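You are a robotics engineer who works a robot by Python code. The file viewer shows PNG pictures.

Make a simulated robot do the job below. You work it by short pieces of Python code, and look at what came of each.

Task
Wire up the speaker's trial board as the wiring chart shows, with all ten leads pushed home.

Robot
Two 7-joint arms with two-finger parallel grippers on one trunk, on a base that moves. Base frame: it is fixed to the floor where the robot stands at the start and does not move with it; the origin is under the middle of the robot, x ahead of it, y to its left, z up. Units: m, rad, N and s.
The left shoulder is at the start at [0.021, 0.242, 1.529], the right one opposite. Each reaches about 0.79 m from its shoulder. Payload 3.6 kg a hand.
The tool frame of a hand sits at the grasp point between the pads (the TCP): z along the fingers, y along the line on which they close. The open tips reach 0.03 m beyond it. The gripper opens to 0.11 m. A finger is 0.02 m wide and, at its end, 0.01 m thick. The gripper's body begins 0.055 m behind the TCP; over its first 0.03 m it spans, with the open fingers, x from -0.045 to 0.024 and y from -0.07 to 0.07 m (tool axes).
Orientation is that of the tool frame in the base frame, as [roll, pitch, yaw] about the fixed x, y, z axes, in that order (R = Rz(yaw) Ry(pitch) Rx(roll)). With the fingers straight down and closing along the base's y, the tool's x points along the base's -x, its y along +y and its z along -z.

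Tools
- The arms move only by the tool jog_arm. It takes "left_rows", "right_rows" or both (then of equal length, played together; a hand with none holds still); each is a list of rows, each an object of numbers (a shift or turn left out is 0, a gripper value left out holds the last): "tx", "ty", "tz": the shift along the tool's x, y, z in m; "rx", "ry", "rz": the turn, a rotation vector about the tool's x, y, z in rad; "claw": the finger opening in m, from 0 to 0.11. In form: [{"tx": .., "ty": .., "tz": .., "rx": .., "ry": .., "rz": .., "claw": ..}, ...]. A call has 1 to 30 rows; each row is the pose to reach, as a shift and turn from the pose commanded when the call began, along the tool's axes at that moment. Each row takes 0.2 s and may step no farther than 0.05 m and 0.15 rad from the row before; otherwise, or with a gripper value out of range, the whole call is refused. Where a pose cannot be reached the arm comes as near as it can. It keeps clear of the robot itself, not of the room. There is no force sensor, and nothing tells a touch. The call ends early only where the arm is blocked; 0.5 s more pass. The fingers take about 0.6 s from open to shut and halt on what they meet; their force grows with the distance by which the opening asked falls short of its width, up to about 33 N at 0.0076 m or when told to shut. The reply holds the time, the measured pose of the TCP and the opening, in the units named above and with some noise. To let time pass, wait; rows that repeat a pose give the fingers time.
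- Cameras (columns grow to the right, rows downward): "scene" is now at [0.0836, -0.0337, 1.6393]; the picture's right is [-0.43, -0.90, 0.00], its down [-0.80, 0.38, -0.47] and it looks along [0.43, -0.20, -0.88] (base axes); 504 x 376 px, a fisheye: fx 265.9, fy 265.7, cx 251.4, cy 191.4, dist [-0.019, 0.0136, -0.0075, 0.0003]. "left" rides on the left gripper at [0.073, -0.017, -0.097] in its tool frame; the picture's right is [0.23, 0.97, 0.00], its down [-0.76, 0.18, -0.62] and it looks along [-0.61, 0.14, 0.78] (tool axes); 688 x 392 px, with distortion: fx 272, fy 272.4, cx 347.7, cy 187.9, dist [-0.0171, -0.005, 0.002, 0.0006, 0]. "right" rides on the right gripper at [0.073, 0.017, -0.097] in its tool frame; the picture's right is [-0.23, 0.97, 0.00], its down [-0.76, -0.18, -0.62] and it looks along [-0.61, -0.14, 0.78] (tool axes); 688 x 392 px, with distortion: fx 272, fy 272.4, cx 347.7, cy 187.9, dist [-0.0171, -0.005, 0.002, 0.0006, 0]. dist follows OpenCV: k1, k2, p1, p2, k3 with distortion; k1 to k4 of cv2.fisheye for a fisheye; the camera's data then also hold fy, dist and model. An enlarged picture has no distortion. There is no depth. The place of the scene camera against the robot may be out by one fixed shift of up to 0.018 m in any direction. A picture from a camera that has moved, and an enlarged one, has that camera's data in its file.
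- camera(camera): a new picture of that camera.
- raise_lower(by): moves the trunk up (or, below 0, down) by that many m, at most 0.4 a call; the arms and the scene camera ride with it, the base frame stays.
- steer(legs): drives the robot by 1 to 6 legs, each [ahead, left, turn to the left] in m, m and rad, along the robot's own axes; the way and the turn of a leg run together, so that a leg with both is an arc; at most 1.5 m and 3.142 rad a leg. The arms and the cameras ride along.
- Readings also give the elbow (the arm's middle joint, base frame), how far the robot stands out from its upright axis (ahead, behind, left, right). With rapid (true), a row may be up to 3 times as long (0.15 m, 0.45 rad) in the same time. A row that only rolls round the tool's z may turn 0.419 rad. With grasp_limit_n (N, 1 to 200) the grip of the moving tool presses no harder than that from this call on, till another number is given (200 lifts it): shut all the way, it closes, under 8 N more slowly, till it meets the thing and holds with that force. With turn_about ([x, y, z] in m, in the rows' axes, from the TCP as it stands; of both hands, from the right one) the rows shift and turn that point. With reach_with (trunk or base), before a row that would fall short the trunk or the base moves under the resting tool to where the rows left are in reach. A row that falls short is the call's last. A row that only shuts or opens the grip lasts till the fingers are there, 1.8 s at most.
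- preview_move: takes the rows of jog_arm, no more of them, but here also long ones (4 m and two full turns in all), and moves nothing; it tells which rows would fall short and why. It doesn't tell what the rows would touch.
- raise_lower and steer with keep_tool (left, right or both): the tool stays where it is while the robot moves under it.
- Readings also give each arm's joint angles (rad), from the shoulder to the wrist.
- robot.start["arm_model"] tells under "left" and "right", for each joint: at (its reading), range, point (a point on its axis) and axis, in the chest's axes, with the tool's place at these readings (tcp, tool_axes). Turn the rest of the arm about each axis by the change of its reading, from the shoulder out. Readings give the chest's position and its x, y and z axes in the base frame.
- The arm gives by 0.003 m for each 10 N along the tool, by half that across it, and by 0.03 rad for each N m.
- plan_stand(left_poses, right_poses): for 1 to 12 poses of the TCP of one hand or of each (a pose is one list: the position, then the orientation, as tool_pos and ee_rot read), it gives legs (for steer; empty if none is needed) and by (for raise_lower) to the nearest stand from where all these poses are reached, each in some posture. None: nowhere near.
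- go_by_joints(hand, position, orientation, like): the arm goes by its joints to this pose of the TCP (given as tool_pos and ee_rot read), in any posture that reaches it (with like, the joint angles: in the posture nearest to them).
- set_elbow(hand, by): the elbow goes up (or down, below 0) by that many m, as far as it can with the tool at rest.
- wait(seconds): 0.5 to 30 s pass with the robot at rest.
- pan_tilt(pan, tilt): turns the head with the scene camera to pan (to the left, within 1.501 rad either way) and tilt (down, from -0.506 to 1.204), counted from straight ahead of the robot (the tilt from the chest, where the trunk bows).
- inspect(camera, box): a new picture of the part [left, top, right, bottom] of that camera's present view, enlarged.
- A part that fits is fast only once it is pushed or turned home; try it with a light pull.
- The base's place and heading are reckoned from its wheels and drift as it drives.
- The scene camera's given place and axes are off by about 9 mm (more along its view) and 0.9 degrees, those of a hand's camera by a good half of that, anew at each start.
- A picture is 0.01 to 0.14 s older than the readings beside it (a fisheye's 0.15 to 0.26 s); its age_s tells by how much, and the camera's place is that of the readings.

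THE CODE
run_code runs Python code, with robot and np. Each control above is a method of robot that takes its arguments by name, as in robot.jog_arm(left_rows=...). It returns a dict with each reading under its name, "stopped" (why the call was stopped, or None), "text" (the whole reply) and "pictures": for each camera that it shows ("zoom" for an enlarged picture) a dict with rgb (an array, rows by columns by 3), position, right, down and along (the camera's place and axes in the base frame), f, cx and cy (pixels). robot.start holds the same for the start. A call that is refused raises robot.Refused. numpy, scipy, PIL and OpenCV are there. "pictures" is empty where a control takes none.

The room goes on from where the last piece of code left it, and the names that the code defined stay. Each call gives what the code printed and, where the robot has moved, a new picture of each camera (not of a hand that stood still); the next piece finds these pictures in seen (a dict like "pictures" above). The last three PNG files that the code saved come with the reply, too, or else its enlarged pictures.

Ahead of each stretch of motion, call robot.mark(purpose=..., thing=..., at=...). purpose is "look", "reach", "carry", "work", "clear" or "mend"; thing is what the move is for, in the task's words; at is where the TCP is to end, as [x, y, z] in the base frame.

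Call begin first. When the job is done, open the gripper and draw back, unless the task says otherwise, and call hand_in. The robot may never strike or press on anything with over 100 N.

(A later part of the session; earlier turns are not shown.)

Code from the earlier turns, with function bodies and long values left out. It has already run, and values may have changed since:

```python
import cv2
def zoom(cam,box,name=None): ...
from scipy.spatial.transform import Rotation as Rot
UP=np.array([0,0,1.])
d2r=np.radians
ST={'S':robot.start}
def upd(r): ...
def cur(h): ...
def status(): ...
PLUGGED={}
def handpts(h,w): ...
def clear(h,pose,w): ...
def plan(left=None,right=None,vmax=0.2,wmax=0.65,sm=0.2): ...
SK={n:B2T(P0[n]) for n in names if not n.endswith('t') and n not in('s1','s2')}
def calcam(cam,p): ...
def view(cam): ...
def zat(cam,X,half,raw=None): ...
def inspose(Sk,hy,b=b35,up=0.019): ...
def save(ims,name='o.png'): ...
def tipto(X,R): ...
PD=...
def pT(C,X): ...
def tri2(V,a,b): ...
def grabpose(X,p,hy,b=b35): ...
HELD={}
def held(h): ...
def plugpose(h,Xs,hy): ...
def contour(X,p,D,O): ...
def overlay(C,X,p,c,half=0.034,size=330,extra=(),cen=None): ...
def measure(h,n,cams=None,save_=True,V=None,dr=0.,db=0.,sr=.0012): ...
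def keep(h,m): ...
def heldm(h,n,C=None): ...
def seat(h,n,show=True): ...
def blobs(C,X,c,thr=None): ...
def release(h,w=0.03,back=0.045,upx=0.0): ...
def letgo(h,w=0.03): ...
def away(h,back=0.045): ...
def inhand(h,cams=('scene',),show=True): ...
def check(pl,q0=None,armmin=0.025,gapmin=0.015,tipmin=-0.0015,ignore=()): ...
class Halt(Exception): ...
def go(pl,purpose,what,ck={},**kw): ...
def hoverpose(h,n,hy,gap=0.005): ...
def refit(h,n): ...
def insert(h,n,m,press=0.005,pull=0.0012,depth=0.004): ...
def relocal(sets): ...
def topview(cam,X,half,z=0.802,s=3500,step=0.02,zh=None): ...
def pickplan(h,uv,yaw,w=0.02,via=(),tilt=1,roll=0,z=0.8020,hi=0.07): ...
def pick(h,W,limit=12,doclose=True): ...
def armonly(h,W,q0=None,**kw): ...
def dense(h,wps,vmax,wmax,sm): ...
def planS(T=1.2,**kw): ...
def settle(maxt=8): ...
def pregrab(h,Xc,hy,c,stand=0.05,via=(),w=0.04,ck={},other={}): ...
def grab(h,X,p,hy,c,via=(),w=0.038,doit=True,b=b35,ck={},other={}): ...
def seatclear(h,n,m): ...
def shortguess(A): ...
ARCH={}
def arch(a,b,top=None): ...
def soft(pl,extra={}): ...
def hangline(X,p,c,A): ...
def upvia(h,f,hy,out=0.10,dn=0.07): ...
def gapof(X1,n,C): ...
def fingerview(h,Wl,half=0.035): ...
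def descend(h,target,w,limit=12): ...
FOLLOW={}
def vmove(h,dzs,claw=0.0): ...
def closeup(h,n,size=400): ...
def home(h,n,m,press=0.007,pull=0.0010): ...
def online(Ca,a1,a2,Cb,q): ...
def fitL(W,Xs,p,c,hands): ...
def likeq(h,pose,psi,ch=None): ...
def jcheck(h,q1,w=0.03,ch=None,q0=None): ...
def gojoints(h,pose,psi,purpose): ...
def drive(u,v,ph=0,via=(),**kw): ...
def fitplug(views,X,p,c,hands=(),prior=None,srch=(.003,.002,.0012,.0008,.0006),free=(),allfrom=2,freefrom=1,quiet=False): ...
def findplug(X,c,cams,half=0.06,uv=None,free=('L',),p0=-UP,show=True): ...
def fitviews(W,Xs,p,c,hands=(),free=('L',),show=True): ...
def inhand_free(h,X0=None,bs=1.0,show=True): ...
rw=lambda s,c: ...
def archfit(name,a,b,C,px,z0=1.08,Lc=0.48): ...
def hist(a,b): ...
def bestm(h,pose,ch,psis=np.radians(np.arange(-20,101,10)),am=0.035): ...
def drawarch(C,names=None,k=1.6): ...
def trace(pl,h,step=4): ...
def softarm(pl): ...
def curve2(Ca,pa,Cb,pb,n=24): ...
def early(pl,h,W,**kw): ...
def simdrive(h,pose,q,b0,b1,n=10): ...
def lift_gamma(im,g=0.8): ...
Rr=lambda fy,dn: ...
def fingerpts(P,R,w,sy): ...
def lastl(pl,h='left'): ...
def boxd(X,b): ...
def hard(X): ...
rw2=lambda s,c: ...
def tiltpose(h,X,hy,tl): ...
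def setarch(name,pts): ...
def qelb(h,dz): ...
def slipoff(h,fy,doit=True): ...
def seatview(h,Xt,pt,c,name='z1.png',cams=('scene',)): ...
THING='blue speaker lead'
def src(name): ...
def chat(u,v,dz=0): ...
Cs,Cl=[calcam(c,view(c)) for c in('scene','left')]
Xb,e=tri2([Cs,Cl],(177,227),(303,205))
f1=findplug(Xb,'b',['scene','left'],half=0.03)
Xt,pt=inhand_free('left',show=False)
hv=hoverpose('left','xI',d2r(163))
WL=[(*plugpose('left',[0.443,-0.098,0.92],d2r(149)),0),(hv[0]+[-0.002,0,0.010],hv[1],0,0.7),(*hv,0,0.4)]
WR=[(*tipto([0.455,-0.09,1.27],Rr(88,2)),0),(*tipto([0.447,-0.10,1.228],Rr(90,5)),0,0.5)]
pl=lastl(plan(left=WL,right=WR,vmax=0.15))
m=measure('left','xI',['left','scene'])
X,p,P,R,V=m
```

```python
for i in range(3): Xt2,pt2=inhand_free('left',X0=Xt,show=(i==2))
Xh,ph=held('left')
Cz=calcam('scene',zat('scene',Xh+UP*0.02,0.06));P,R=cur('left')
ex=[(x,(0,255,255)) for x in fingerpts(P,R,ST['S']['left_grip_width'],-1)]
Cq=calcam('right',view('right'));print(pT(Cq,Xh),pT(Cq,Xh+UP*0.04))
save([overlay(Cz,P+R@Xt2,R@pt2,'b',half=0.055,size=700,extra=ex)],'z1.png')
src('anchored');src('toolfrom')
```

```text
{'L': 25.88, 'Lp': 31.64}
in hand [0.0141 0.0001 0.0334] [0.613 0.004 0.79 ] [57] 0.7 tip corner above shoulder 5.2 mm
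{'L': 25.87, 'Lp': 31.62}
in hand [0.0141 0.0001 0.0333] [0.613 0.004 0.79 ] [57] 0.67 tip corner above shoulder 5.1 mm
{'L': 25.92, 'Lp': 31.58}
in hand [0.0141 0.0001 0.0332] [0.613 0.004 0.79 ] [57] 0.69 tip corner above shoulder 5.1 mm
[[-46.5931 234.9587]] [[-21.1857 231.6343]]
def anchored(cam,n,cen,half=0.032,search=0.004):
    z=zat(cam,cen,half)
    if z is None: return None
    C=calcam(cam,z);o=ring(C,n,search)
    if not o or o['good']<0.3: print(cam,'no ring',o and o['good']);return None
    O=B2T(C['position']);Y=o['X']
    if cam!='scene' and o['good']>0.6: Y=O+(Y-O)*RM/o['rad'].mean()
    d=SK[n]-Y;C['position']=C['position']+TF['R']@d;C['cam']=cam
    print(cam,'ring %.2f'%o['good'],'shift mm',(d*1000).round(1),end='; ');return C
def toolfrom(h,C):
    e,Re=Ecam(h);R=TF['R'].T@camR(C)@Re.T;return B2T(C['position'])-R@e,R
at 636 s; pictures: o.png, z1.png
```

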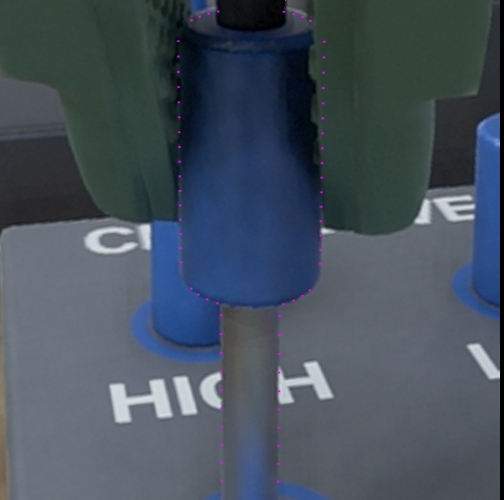

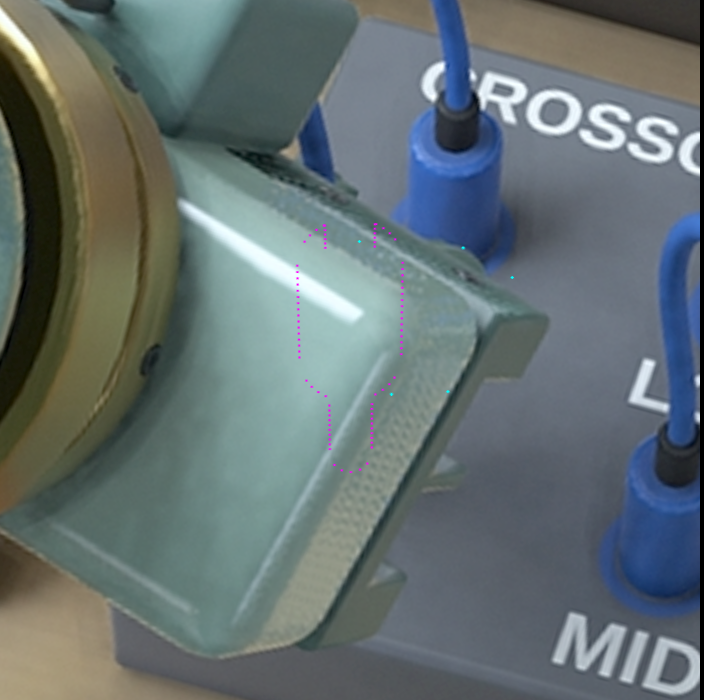

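```python
PD['b'].update(L=0.0282);print(PD['b'])
m=measure('left','xI',['left'],dr=-1.0)
FOLLOW['right']=[0,0,-0.018]
insert('left','xI',m)
```

```text
{'rb': 0.0075, 'L': 0.0282, 'rp': 0.0032, 'Lp': 0.03, 'ro': 0.0035, 'Lo': 0.01, 'ch': 0.0012}
left ring 0.86 shift mm [-2.   1.8  1.1]; 
 hand only tip [-2.77  3.08  6.28] | all tip [-2.77  3.08  6.28] shoulder [-2.78  2.98 36.28] p [ 0.     0.003 -1.   ] [49] 0.88 inhand [0.0146 0.     0.032 ] b 38.1
left ring 0.87 shift mm [-0.2  1.6  1.2]; 
 entered: tip [ 1.   -0.18 -3.67] slip [-0.01 -0.2   0.07]
left ring 0.57 shift mm [1.7 0.9 0. ]; 
 pressed: gap -0.06 slip [-0.05 -0.18 -0.03]
left ring 0.57 shift mm [-1.4  1.6  0. ]; 
 pulled: gap -0.02
xI HOME
at 640 s; pictures: scene, right, left, o.png
```

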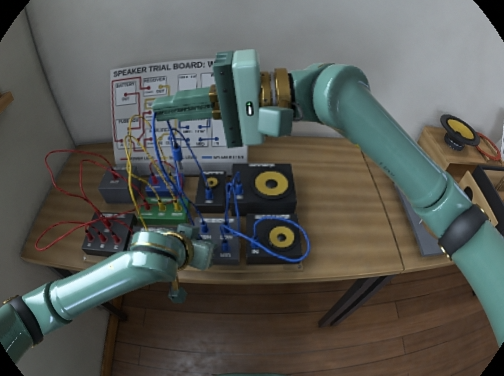

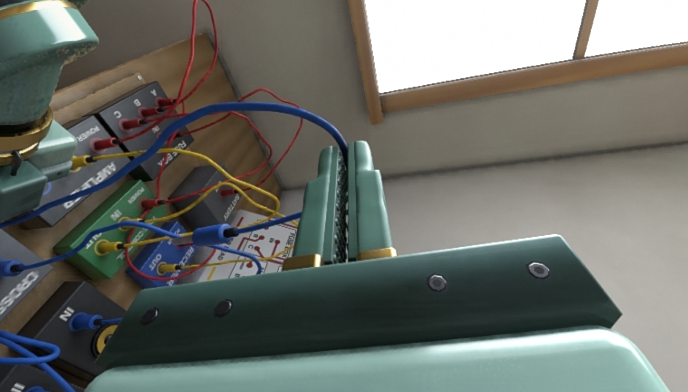

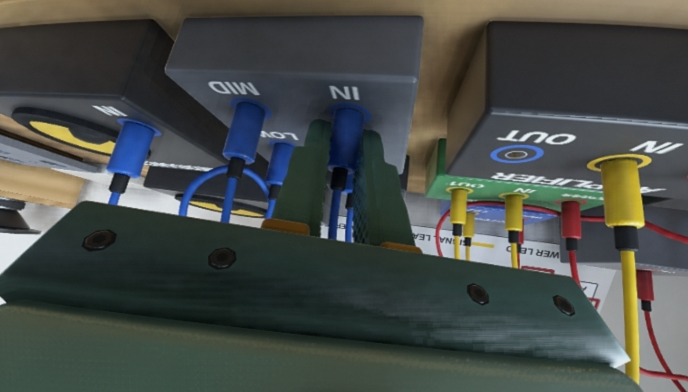

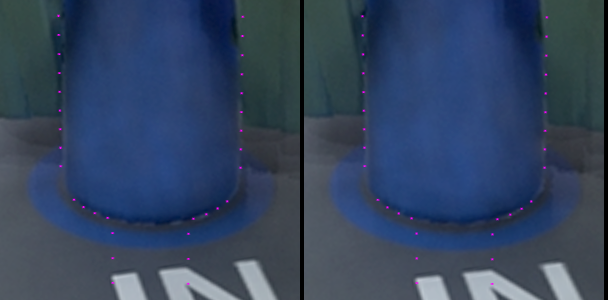

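```python
Cs,Cr=[calcam(c,view(c)) for c in('scene','right')]
P,R=cur('right');tip=P+R[:,2]*0.028
Xs2,e=tri2([Cs,Cr],(177,152),(212,234));OFF=R.T@(Xs2-tip);print('tip',tip,'short',Xs2,e,OFF)
Cz=calcam('scene',zoom('scene',[90,70,270,270]));im=Cz['rgb'].copy()
for n,col in[('tw-xH',(0,255,255)),('toneO-ampI',(255,0,255))]:
    for q in pT(Cz,ARCH[n]): cv2.circle(im,(int(q[0]),int(q[1])),1,col,-1)
im2=Cr['rgb'].copy()
for n,col in[('tw-xH',(0,255,255)),('toneO-ampI',(255,0,255))]:
    for q in pT(Cr,ARCH[n]): cv2.circle(im2,(int(q[0]),int(q[1])),1,col,-1)
save([im,im2],'z1.png')
pg=np.array([0.14,0.05,-0.99]);pg/=np.linalg.norm(pg)
ST['wleft']=0.022
for tipA,fy in[([0.404,-0.096,1.2],113),([0.385,-0.11,1.2],113)]:
  RA=Rr(fy,6);tipA=np.array(tipA);Xs=tipA+RA@OFF;print('\n',Xs)
  for hy,bb in[(110,42),(122,42)]:
    g=grabpose(Xs+pg*0.014,pg,d2r(hy),d2r(bb));ap=g[1][:,2]*[1,1,0.4];ap/=np.linalg.norm(ap)
    P,R=cur('left');WL=[(P+[-0.048,0.012,0.012],Rot.from_euler('z',d2r(-6)).as_matrix()@R,0.022,0.7),(*inspose([0.375,-0.04,0.93],d2r(135),d2r(40)),0.034),(*inspose([0.378,-0.005,1.04],d2r(hy),d2r(bb)),0.036),(g[0]-ap*0.055,g[1],0.036)]
    pl=early(plan(left=WL+[(*g,0.036)]),'right',[(*tipto(tipA,RA),0)],vmax=0.12);print(hy,bb);check(pl,ignore=['xI']);soft(pl);softarm(pl)
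ST['wleft']=0
```

```text
tip [ 0.4476 -0.1     1.2083] short [ 0.5022 -0.0909  1.0889] 0.0010856898393048085 [-0.0552 -0.1179  0.0196]

 [ 0.452  -0.0679  1.0807]
110 42
right OK 16 rows  | arm (0.241, 'baffle') margin 0.38 j5 err 0.0000 q [ 1.13  0.22 -0.88  1.58  2.48 -1.28  0.98] E [ 0.33 -0.51  1.1 ]
left OK 16 rows tip:0.004/xo@0 finger:0.016/plug_xM@0 | arm (0.103, 'sill') margin 0.08 j4 err 0.0000 q [ 1.09  1.04 -0.9   2.19  1.81 -1.3   0.12] E [0.21 0.28 1.16]
gap 0.034
right soft {}
left soft {'tw-xH': '0.034@0', 'xM-mid': '0.024@0'}
right arm soft {}
left arm soft {}
122 42
right OK 15 rows  | arm (0.241, 'baffle') margin 0.38 j5 err 0.0000 q [ 1.13  0.22 -0.88  1.58  2.48 -1.28  0.98] E [ 0.33 -0.51  1.1 ]
left OK 15 rows tip:0.004/xo@0 finger:0.016/plug_xM@0 | arm (0.103, 'sill') margin 0.05 j4 err 0.0000 q [ 1.05  1.05 -0.89  2.3   1.59 -1.31  0.44] E [0.21 0.28 1.16]
gap 0.030
right soft {}
left soft {'tw-xH': '0.034@0', 'xM-mid': '0.024@0'}
right arm soft {}
left arm soft {}

 [ 0.433  -0.0819  1.0807]
110 42
right OK 16 rows  | arm (0.241, 'baffle') margin 0.40 j5 err 0.0000 q [ 1.1   0.28 -0.88  1.7   2.46 -1.24  1.01] E [ 0.33 -0.53  1.1 ]
left OK 16 rows tip:0.004/xo@0 finger:0.016/plug_xM@0 | arm (0.103, 'sill') margin 0.08 j4 err 0.0000 q [ 1.09  1.04 -0.92  2.27  1.76 -1.31  0.21] E [0.22 0.28 1.16]
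gap 0.034
right soft {}
left soft {'tw-xH': '0.034@0', 'xM-mid': '0.024@0'}
right arm soft {}
left arm soft {}
122 42
right OK 15 rows  | arm (0.241, 'baffle') margin 0.40 j5 err 0.0000 q [ 1.1   0.28 -0.88  1.7   2.46 -1.24  1.01] E [ 0.33 -0.53  1.1 ]
left OK 15 rows tip:0.004/xo@0 finger:0.016/plug_xM@0 | arm (0.103, 'sill') margin 0.05 j4 err 0.0000 q [ 1.05  1.04 -0.9   2.37  1.54 -1.34  0.54] E [0.21 0.28 1.16]
gap 0.030
right soft {}
left soft {'tw-xH': '0.034@0', 'xM-mid': '0.024@0'}
right arm soft {}
left arm soft {}
at 640 s; pictures: z1.png
```

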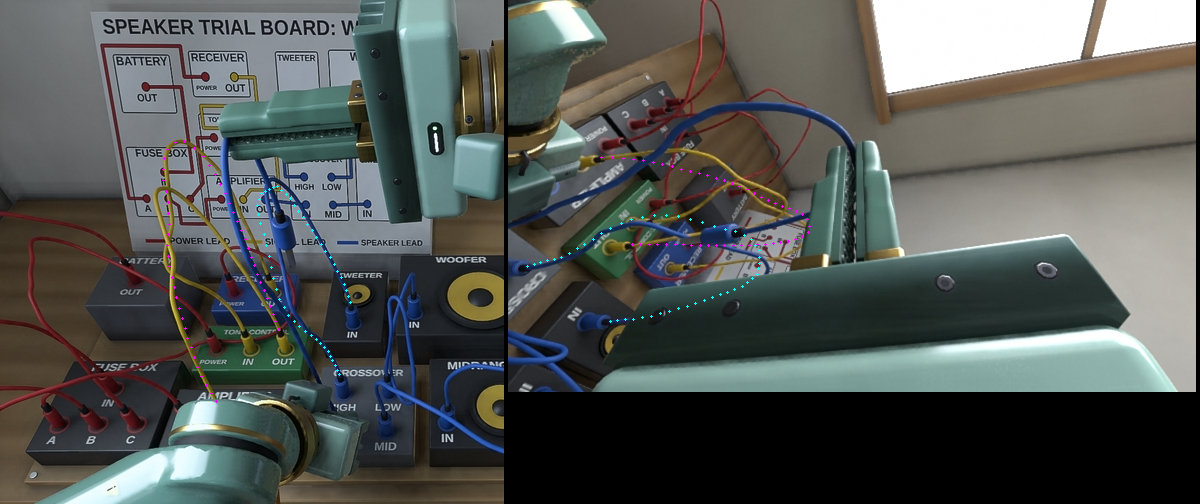

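```python
letgo('left',0.022)
RA=Rr(113,6);tipA=np.array([0.402,-0.098,1.196]);Xs=tipA+RA@OFF
hy,bb=110,42;g=grabpose(Xs+pg*0.014,pg,d2r(hy),d2r(bb));ap=g[1][:,2]*[1,1,0.4];ap/=np.linalg.norm(ap)
P,R=cur('left');WL=[(P+[-0.048,0.012,0.012],Rot.from_euler('z',d2r(-6)).as_matrix()@R,0.022,0.7),(*inspose([0.382,-0.04,0.93],d2r(132),d2r(40)),0.034),(*inspose([0.385,-0.002,1.04],d2r(hy),d2r(bb)),0.036),(g[0]-ap*0.055,g[1],0.036)]
pl=lastl(early(plan(left=WL,vmax=0.17),'right',[(*tipto(tipA,RA),0)],vmax=0.12));soft(pl);go(pl,'reach',THING,dict(ignore=['xI']));upd(robot.wait(seconds=0.7))
try: f2=findplug(Xs,'b',['left','right'],half=0.04,p0=pg)
except Halt as e: print(e)
```

```text
left width 0.0222 t 641.1
right soft {}
left soft {'tw-xH': '0.035@0', 'xM-mid': '0.023@0'}
right OK 16 rows  | arm (0.241, 'baffle') margin 0.38 j5 err 0.0000 q [ 1.12  0.23 -0.88  1.59  2.48 -1.28  0.97] E [ 0.33 -0.51  1.1 ]
left OK 16 rows tip:0.005/xo@0 finger:0.015/plug_xM@0 | arm (0.104, 'sill') margin 0.12 j4 err 0.0000 q [ 1.07  1.24 -0.84  2.27  1.95 -1.25  0.01] E [0.17 0.31 1.19]
gap 0.074
right end err mm [0.1 0.7 0.1] deg [ 0.36 -0.04 -0.48] w 0.0038
left end err mm [0.9 1.2 0.6] deg [-0.27  0.16 -0.2 ] w 0.0363
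{'L': 27.98}
plug [ 0.4517 -0.0702  1.0629] [ 0.106  0.101 -0.989] [85, 85] 0.55 ray gap 1.7 mm
at 645 s; pictures: scene, right, left, o.png
```

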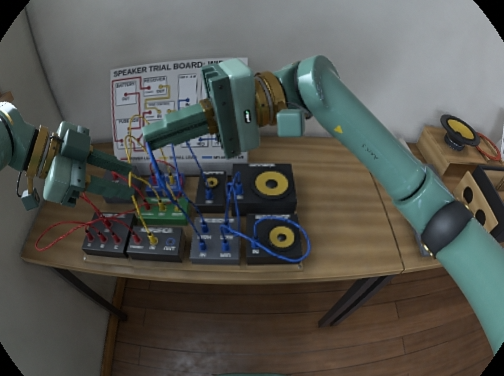

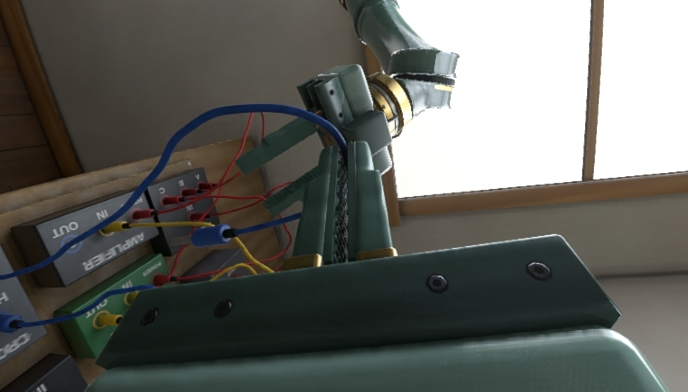

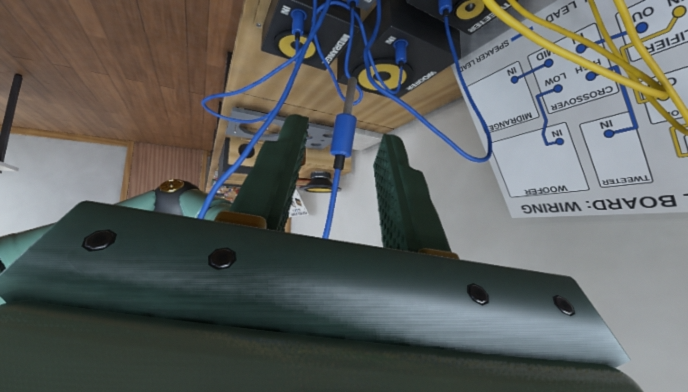

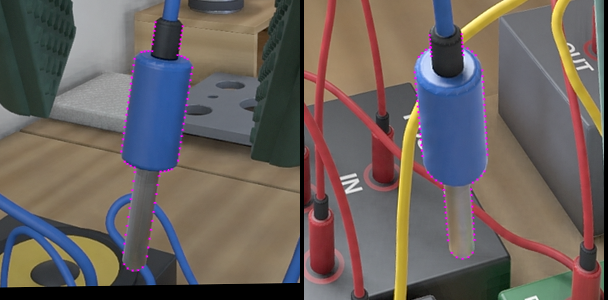

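```python
grab('left',*f2,d2r(110),'b',w=0.036,b=d2r(42));Xt,pt=inhand_free('left',show=False);print(HELD['left']);seatview('left',Xt,pt,'b',cams=('scene','right'))
slipoff('right',108)
save([zoom('scene',[70,70,270,290])['rgb']])
```

```text
left OK 10 rows  | arm (0.118, 'sill') margin 0.26 j4 err 0.0000 q [ 1.13  1.   -0.94  2.19  1.82 -1.4   0.2 ] E [0.23 0.27 1.16]
gap 0.027
left end err mm [0.1 0.5 0. ] deg [ 0.41  0.05 -0.08] w 0.0134
{'L': 28.21, 'Lp': 30.51}
in hand [ 0.0117 -0.0001  0.0345] [0.669 0.002 0.743] [56] 0.42 tip corner above shoulder 4.5 mm
{'X': array([ 0.0131, -0.    ,  0.034 ]), 'p': array([0.6691, 0.    , 0.7431]), 'c': 'b'}
right OK 14 rows  | arm (0.246, 'table') margin 0.35 j5 err 0.0000 q [ 1.81  0.26 -1.27  1.54  2.51 -1.71  1.56] E [ 0.36 -0.51  1.3 ]
gap 0.027
right end err mm [-0.1 -1.3  0.4] deg [0.1  0.09 0.28] w 0.0313
at 651 s; pictures: scene, right, left, z1.png, o.png
```

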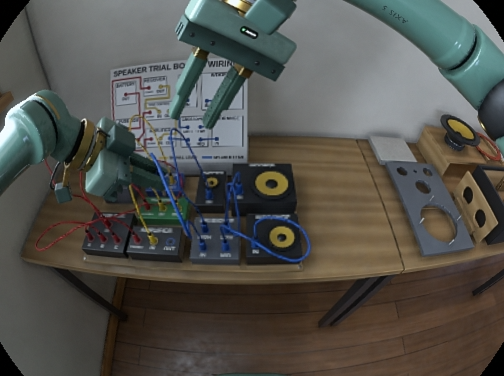

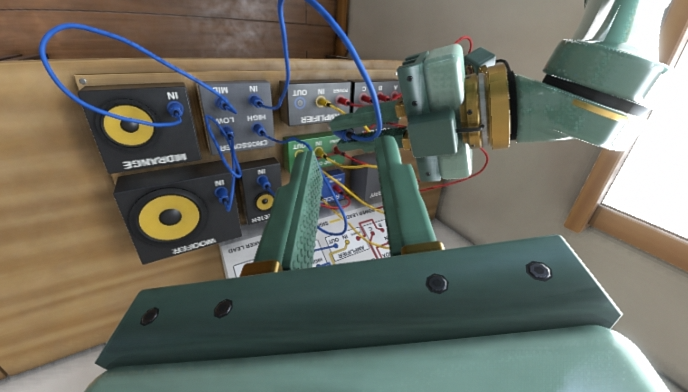

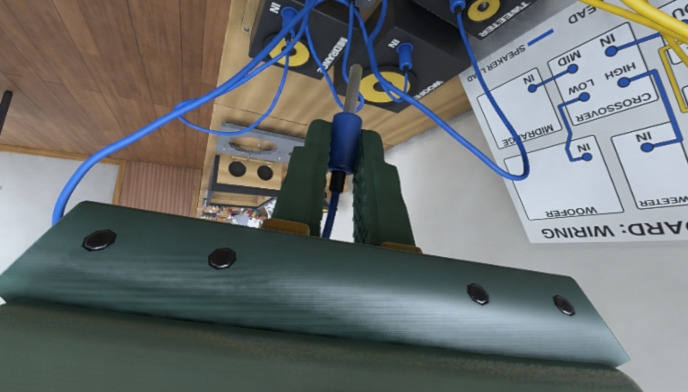

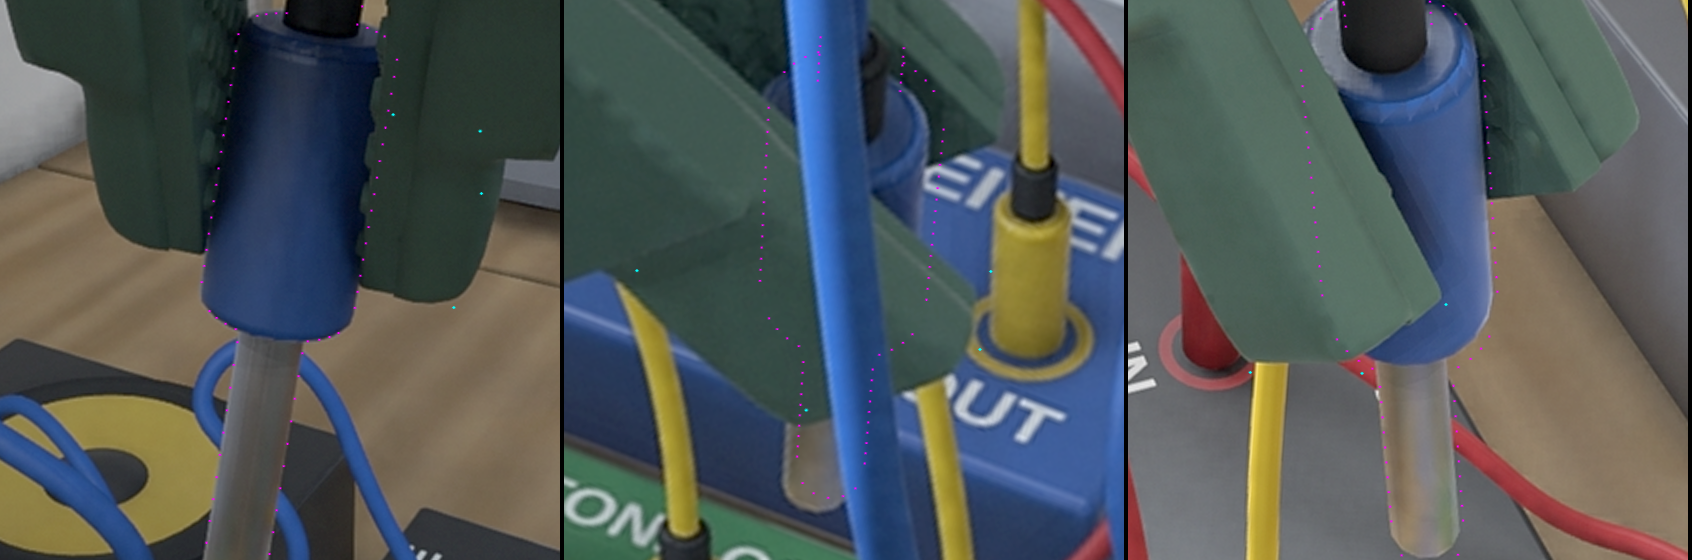

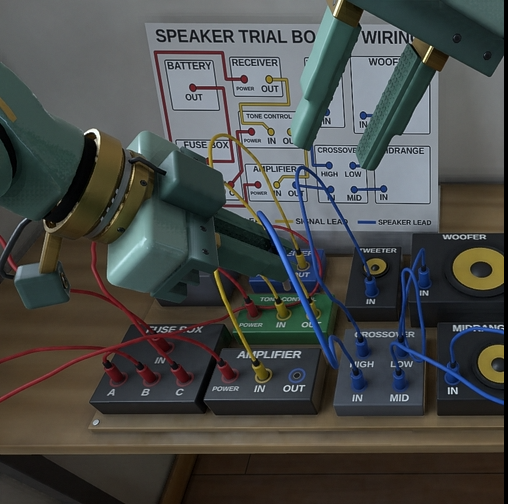

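```python
HELD['left'].update(X=np.array([0.012,0,0.0342]),p=pt)
FOLLOW.pop('right',None)
hv=hoverpose('left','ampO',d2r(163))
WL=[(*plugpose('left',[0.450,-0.058,1.00],d2r(120)),0),(*plugpose('left',[0.455,-0.04,0.935],d2r(149)),0,0.9),(hv[0]+[-0.002,0,0.010],hv[1],0,0.6),(*hv,0,0.4)]
WR=[(np.array([0.40,-0.26,1.24]),Rr(92,55),0.035),(np.array([0.36,-0.37,1.17]),Rr(72,48),0.04)]
pl=lastl(early(plan(left=WL,vmax=0.16),'right',WR,vmax=0.18));soft(pl);softarm(pl);trace(pl,'left',3)
go(pl,'carry',THING+' to AMPLIFIER OUT');status()
if ST['S']['left_grip_width']<0.008: raise Halt('plug lost')
m=measure('left','ampO',['left','scene','right']);X,p,P,R,V=m;print(clear('left',(P+SK['ampO']-X,R),0.022))
```

```text
right soft {}
left soft {'tw-xH': '0.022@3', 'toneO-ampI': '0.024@14'}
right arm soft {}
left arm soft {}
0 [ 0.45 -0.08  1.07] [ 1.13  1.   -0.94  2.19  1.82 -1.4   0.2 ] E [0.23 0.27 1.16] m0.33
3 [ 0.45 -0.07  1.03] [ 0.96  1.06 -0.93  2.19  1.66 -1.22  0.24] E [0.2  0.28 1.15] m0.33
6 [ 0.46 -0.05  0.97] [ 0.78  1.06 -0.95  2.24  1.22 -1.13  0.65] E [0.18 0.28 1.12] m0.27
9 [ 0.46 -0.04  0.93] [ 0.63  0.98 -0.94  2.25  0.88 -1.26  1.06] E [0.17 0.27 1.09] m0.27
12 [ 0.47 -0.03  0.91] [ 0.56  0.9  -0.94  2.2   0.73 -1.32  1.22] E [0.17 0.25 1.06] m0.32
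14 [ 0.47 -0.03  0.9 ] [ 0.56  0.9  -0.95  2.19  0.72 -1.32  1.23] E [0.17 0.25 1.06] m0.33
right OK 15 rows  | arm (0.306, 'cabinet') margin 0.12 j4 err 0.0000 q [ 1.57  1.2  -1.2   2.4   2.14 -1.24  1.86] E [ 0.2  -0.74  1.24]
left OK 15 rows tip:0.018/plug_ampI@14 finger:0.017/plug_ampI@14 | arm (0.144, 'sill') margin 0.26 j4 err 0.0000 q [ 0.56  0.9  -0.95  2.19  0.72 -1.32  1.23] E [0.17 0.25 1.06]
gap 0.080
right end err mm [0.8 0.9 0.8] deg [-0.33 -0.19  0.17] w 0.0404
left end err mm [ 0.6 -1.5 -0.1] deg [-0.16 -0.13 -0.07] w 0.0134
t 654.1 chest [ 0.0373 -0.2205  1.2473] ypr [-0.   5.7  0. ] out [0.48, 0.28, 0.546, 0.588]
left [ 0.4517 -0.0273  0.9225] z [ 0.64  -0.201 -0.741] x [-0.709  0.216 -0.671] w 0.0134 q [ 0.57  0.91 -0.97  2.19  0.72 -1.31  1.24] E [0.17  0.25  1.066]
right [ 0.3608 -0.3691  1.1708] z [ 0.207  0.633 -0.746] x [-0.952  0.306 -0.005] w 0.0404 q [ 1.57  1.19 -1.18  2.4   2.14 -1.26  1.88] E [ 0.199 -0.745  1.242]
left ring 0.91 shift mm [-1.7  1.3  0.9]; scene ring 0.73 shift mm [-0.3 -0.4  0. ]; right ring 0.89 shift mm [-0.6 -0.5  2.9]; 
 hand only tip [-0.69  0.53  5.92] | all tip [-1.08  0.59  6.04] shoulder [-0.98  0.69 36.04] p [-0.003 -0.003 -1.   ] [47, 12, 44] 0.7 inhand [ 0.012  -0.0002  0.0339] b 42.2
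{'tip': (0.0044, 'amp'), 'finger': (0.004, 'plug_ampI'), 'body': (0.0415, 'plug_ampP'), 'cam': (0.0963, 'amp'), 'wrist': (0.1035, 'plug_ampP')}
at 654 s; pictures: scene, right, left, o.png
```

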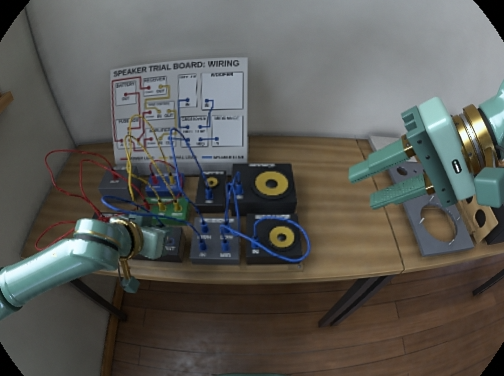

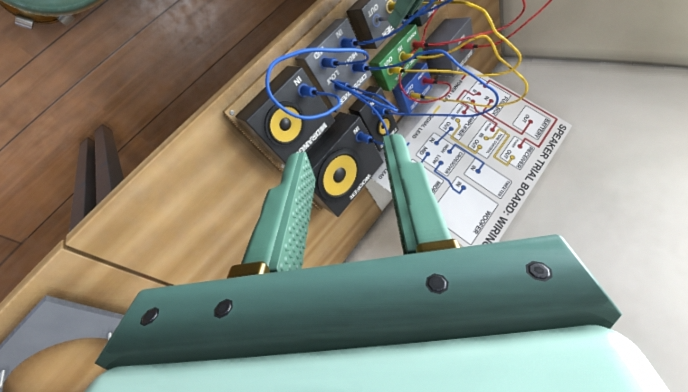

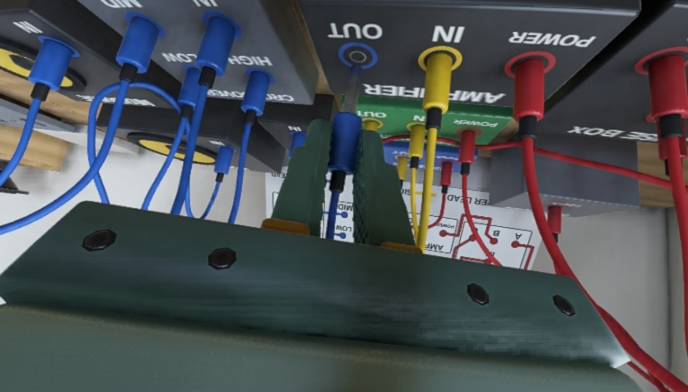

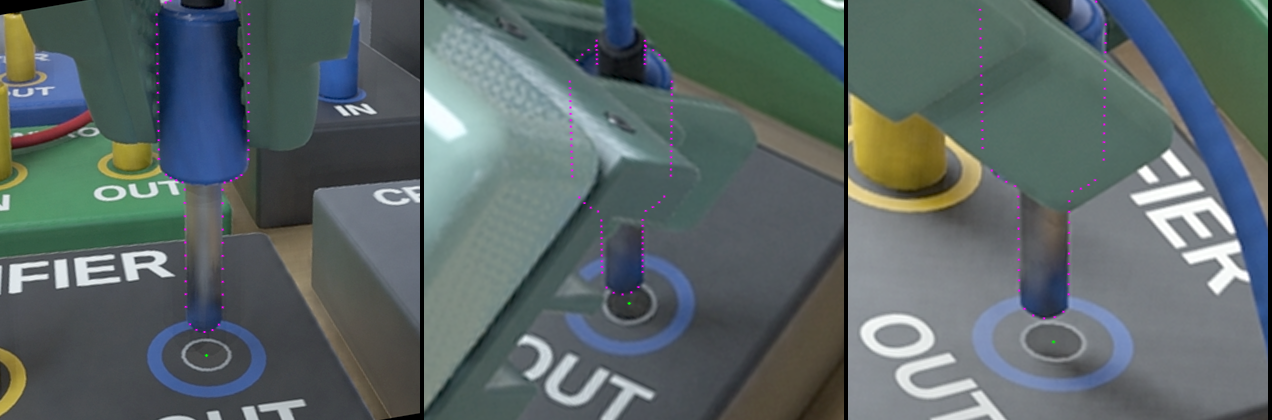

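```python
insert('left','ampO',m);status()
save([zoom('scene',[60,150,250,300])['rgb'],zoom('right',[300,0,560,150])['rgb']],'z1.png')
```

```text
left ring 0.86 shift mm [ 0.   1.6 -0. ]; 
 entered: tip [ 0.14 -0.24 -5.19] slip [-0.01 -0.04 -0.  ]
left ring 0.59 shift mm [0.  0.8 0. ]; 
 pressed: gap -0.18 slip [ 0.03 -0.04  0.07]
left ring 0.58 shift mm [1.8 1.1 0. ]; 
 pulled: gap -0.16
ampO HOME
t 658.3 chest [ 0.0395 -0.2202  1.2472] ypr [-0.   5.7  0. ] out [0.48, 0.28, 0.538, 0.588]
left [ 0.4515 -0.0275  0.8866] z [ 0.643 -0.195 -0.74 ] x [-0.709  0.213 -0.672] w 0.0134 q [ 0.52  0.87 -0.99  2.11  0.6  -1.22  1.22] E [0.162 0.247 1.051]
right [ 0.3606 -0.3692  1.1692] z [ 0.207  0.633 -0.746] x [-0.952  0.306 -0.004] w 0.0404 q [ 1.58  1.19 -1.18  2.4   2.14 -1.26  1.88] E [ 0.197 -0.743  1.242]
at 659 s; pictures: scene, left, o.png, z1.png
```

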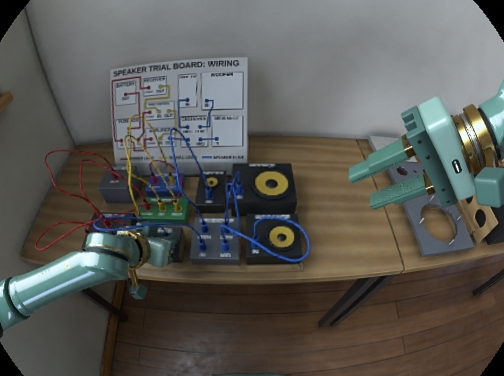

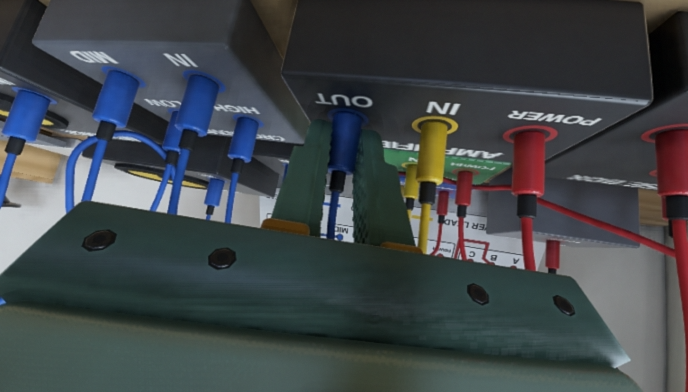

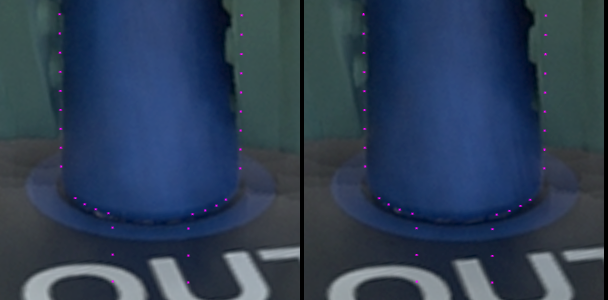

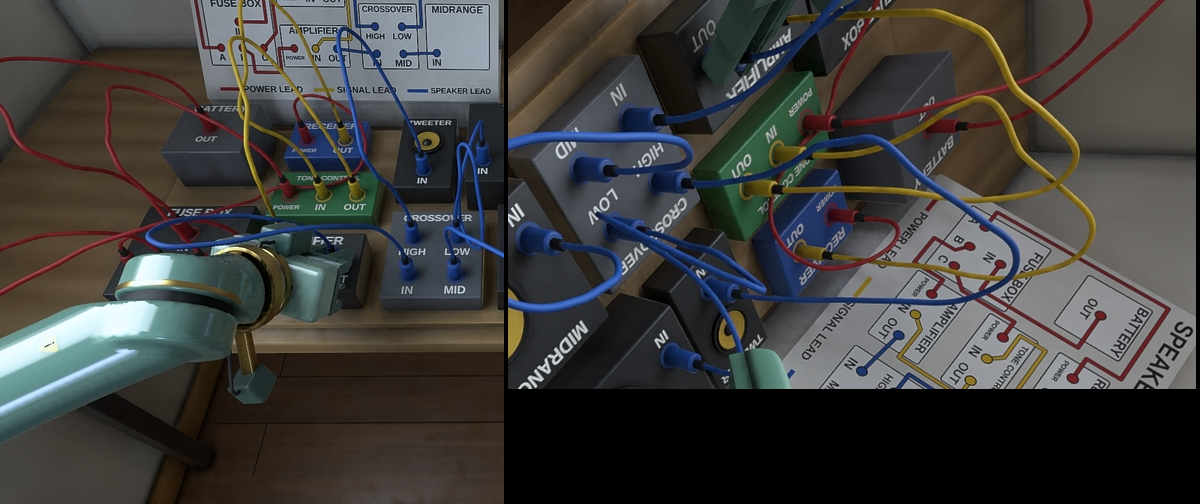

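```python
Cz=calcam('scene',zoom('scene',[95,195,215,285]));im=Cz['rgb'].copy()
P,R=cur('left');print(Cz['rgb'].shape)
save([cv2.resize(im,None,fx=2,fy=2,interpolation=cv2.INTER_CUBIC)],'z1.png')
H=handpts('left',0.02)
for k,v in H.items():
    Q=v@R.T+P;print(k,Q.min(0).round(3),Q.max(0).round(3))
```

```text
(504, 504, 3)
tip [ 0.444 -0.055  0.858] [ 0.484 -0.008  0.887]
finger [ 0.4   -0.057  0.873] [0.473 0.011 0.935]
body [ 0.353 -0.082  0.911] [0.465 0.053 0.991]
cam [ 0.297 -0.033  0.888] [0.362 0.016 0.957]
wrist [ 0.274 -0.048  0.944] [0.41  0.063 1.084]
at 659 s; pictures: z1.png
```

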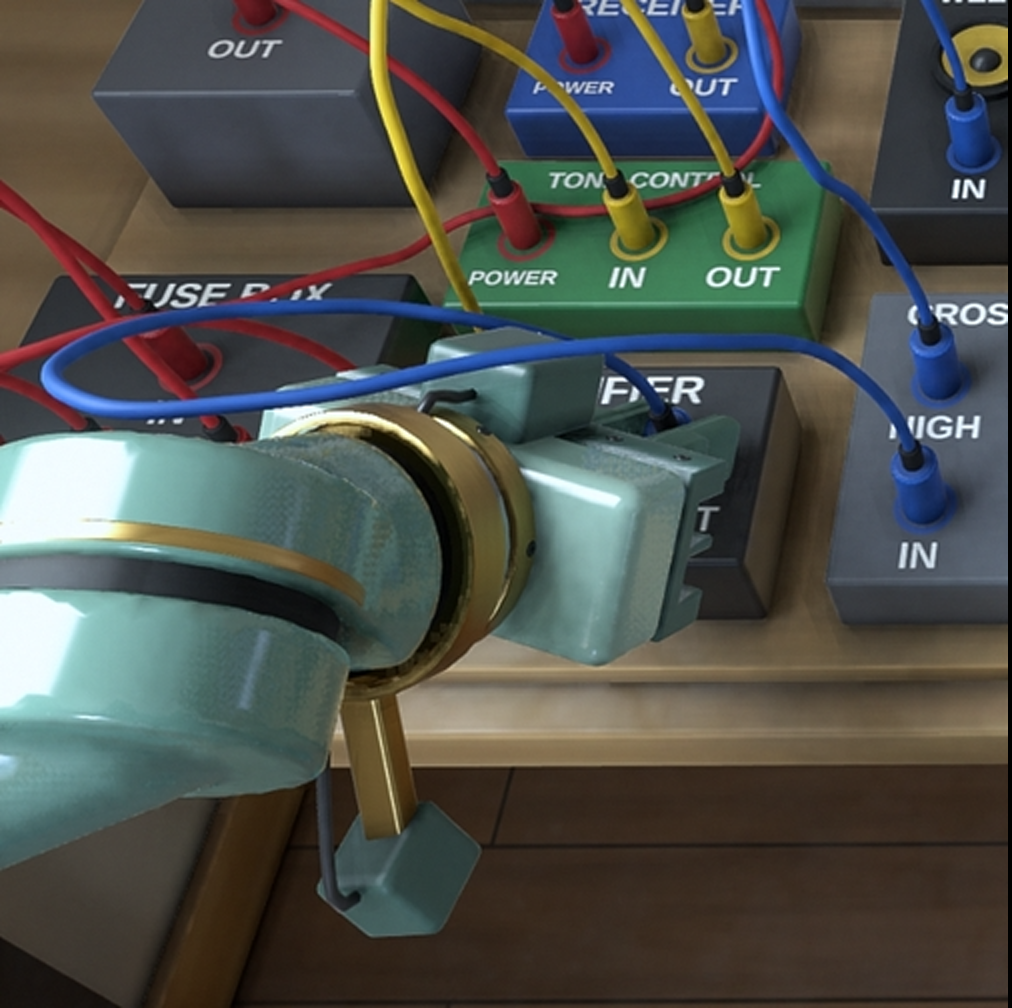

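```python
letgo('left',0.02)
P,R=cur('left');pl=plan(left=[(P+[-0.045,0.0135,0.002],R,0.02,0.7),(P+[-0.125,0.038,-0.012],R,0.024,0.8)]);trace(pl,'left',2)
go(pl,'clear',THING,dict(ignore=['ampO']));status()
save([zoom('scene',[60,150,260,320])['rgb']])
```

```text
left width 0.0205 t 659.2
0 [ 0.47 -0.03  0.87] [ 0.52  0.88 -0.99  2.1   0.6  -1.21  1.21] E [0.16 0.25 1.05] m0.41
2 [ 0.45 -0.02  0.87] [ 0.46  0.93 -0.98  2.17  0.56 -1.21  1.25] E [0.15 0.26 1.06] m0.34
4 [ 0.4  -0.01  0.86] [ 0.32  1.05 -0.98  2.31  0.42 -1.18  1.35] E [0.11 0.28 1.08] m0.21
6 [0.35 0.   0.86] [ 0.18  1.14 -0.98  2.38  0.26 -1.13  1.44] E [0.09 0.3  1.1 ] m0.13
8 [0.35 0.01 0.85] [ 0.15  1.16 -0.99  2.39  0.22 -1.12  1.46] E [0.08 0.3  1.1 ] m0.12
8 [0.35 0.01 0.85] [ 0.15  1.16 -0.99  2.39  0.22 -1.12  1.46] E [0.08 0.3  1.1 ] m0.12
left OK 9 rows tip:0.004/amp@0 finger:0.005/plug_ampI@0 | arm (0.136, 'sill') margin 0.12 j4 err 0.0000 q [ 0.15  1.16 -0.99  2.39  0.22 -1.12  1.46] E [0.08 0.3  1.1 ]
gap 0.312
left end err mm [-0.9 -1.2 -0.3] deg [ 0.09 -0.15  0.17] w 0.0245
t 661.5 chest [ 0.0391 -0.2201  1.2476] ypr [-0.   5.7 -0. ] out [0.392, 0.28, 0.586, 0.588]
left [0.3279 0.0109 0.8751] z [ 0.644 -0.193 -0.74 ] x [-0.709  0.213 -0.672] w 0.0245 q [ 0.15  1.16 -0.99  2.4   0.22 -1.13  1.47] E [0.084 0.298 1.1  ]
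right [ 0.3603 -0.3691  1.1694] z [ 0.207  0.633 -0.746] x [-0.952  0.306 -0.005] w 0.0404 q [ 1.57  1.19 -1.18  2.4   2.14 -1.26  1.88] E [ 0.197 -0.74   1.243]
at 661 s; pictures: scene, left, o.png
```

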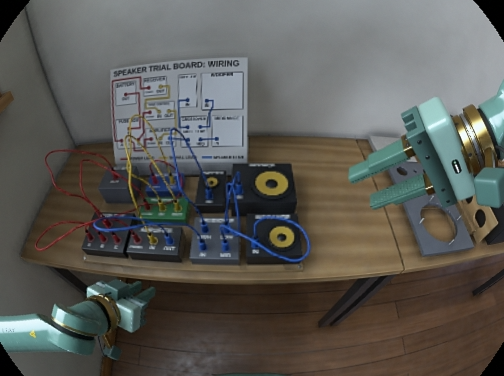

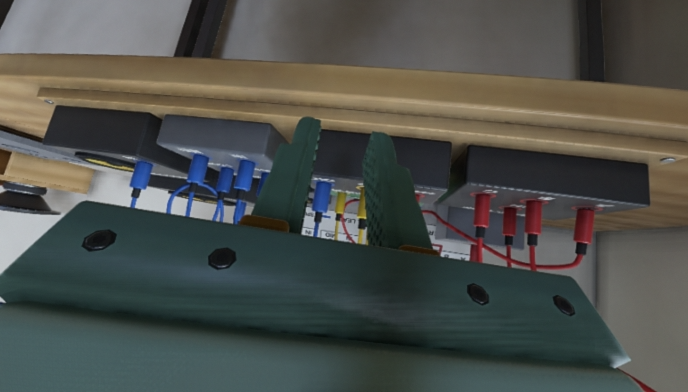

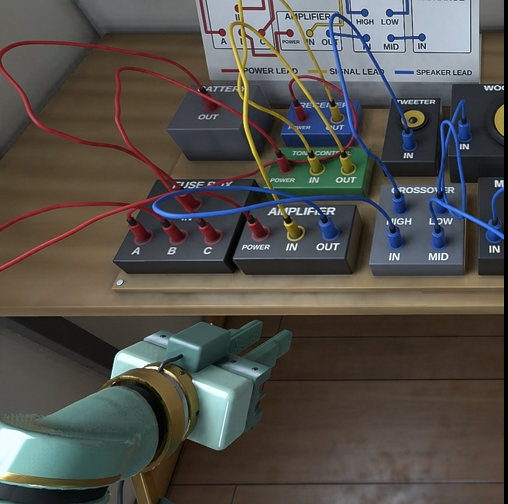

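```python
names=list(PLUGGED.keys());print(len(names),names)
tiles=[]
for n in names:
    C=calcam('scene',zat('scene',SK[n]+[0,0,0.014],0.03))
    t=cv2.resize(C['rgb'],(300,300),interpolation=cv2.INTER_AREA).copy()
    cv2.putText(t,n,(5,20),cv2.FONT_HERSHEY_SIMPLEX,0.7,(255,255,255),2);tiles.append(t)
G=np.vstack([np.hstack(tiles[i*5:i*5+5]) for i in range(4)])
save([G],'z1.png')
a=zoom('scene',[105,52,255,182])['rgb'];b=zoom('scene',[25,105,195,275])['rgb'];c=zoom('scene',[150,110,320,280])['rgb']
save([cv2.resize(a,None,fx=2,fy=2,interpolation=cv2.INTER_CUBIC)],'z2.png');save([cv2.resize(x,None,fx=1.6,fy=1.6,interpolation=cv2.INTER_CUBIC) for x in(b,c)],'z3.png')
```

```text
20 ['recO', 'toneI', 'tw', 'xH', 'woo', 'xL', 'bat', 'fI', 'xM', 'mid', 'recP', 'A', 'toneP', 'C', 'toneO', 'ampI', 'ampP', 'B', 'xI', 'ampO']
at 661 s; pictures: z1.png, z2.png, z3.png
```

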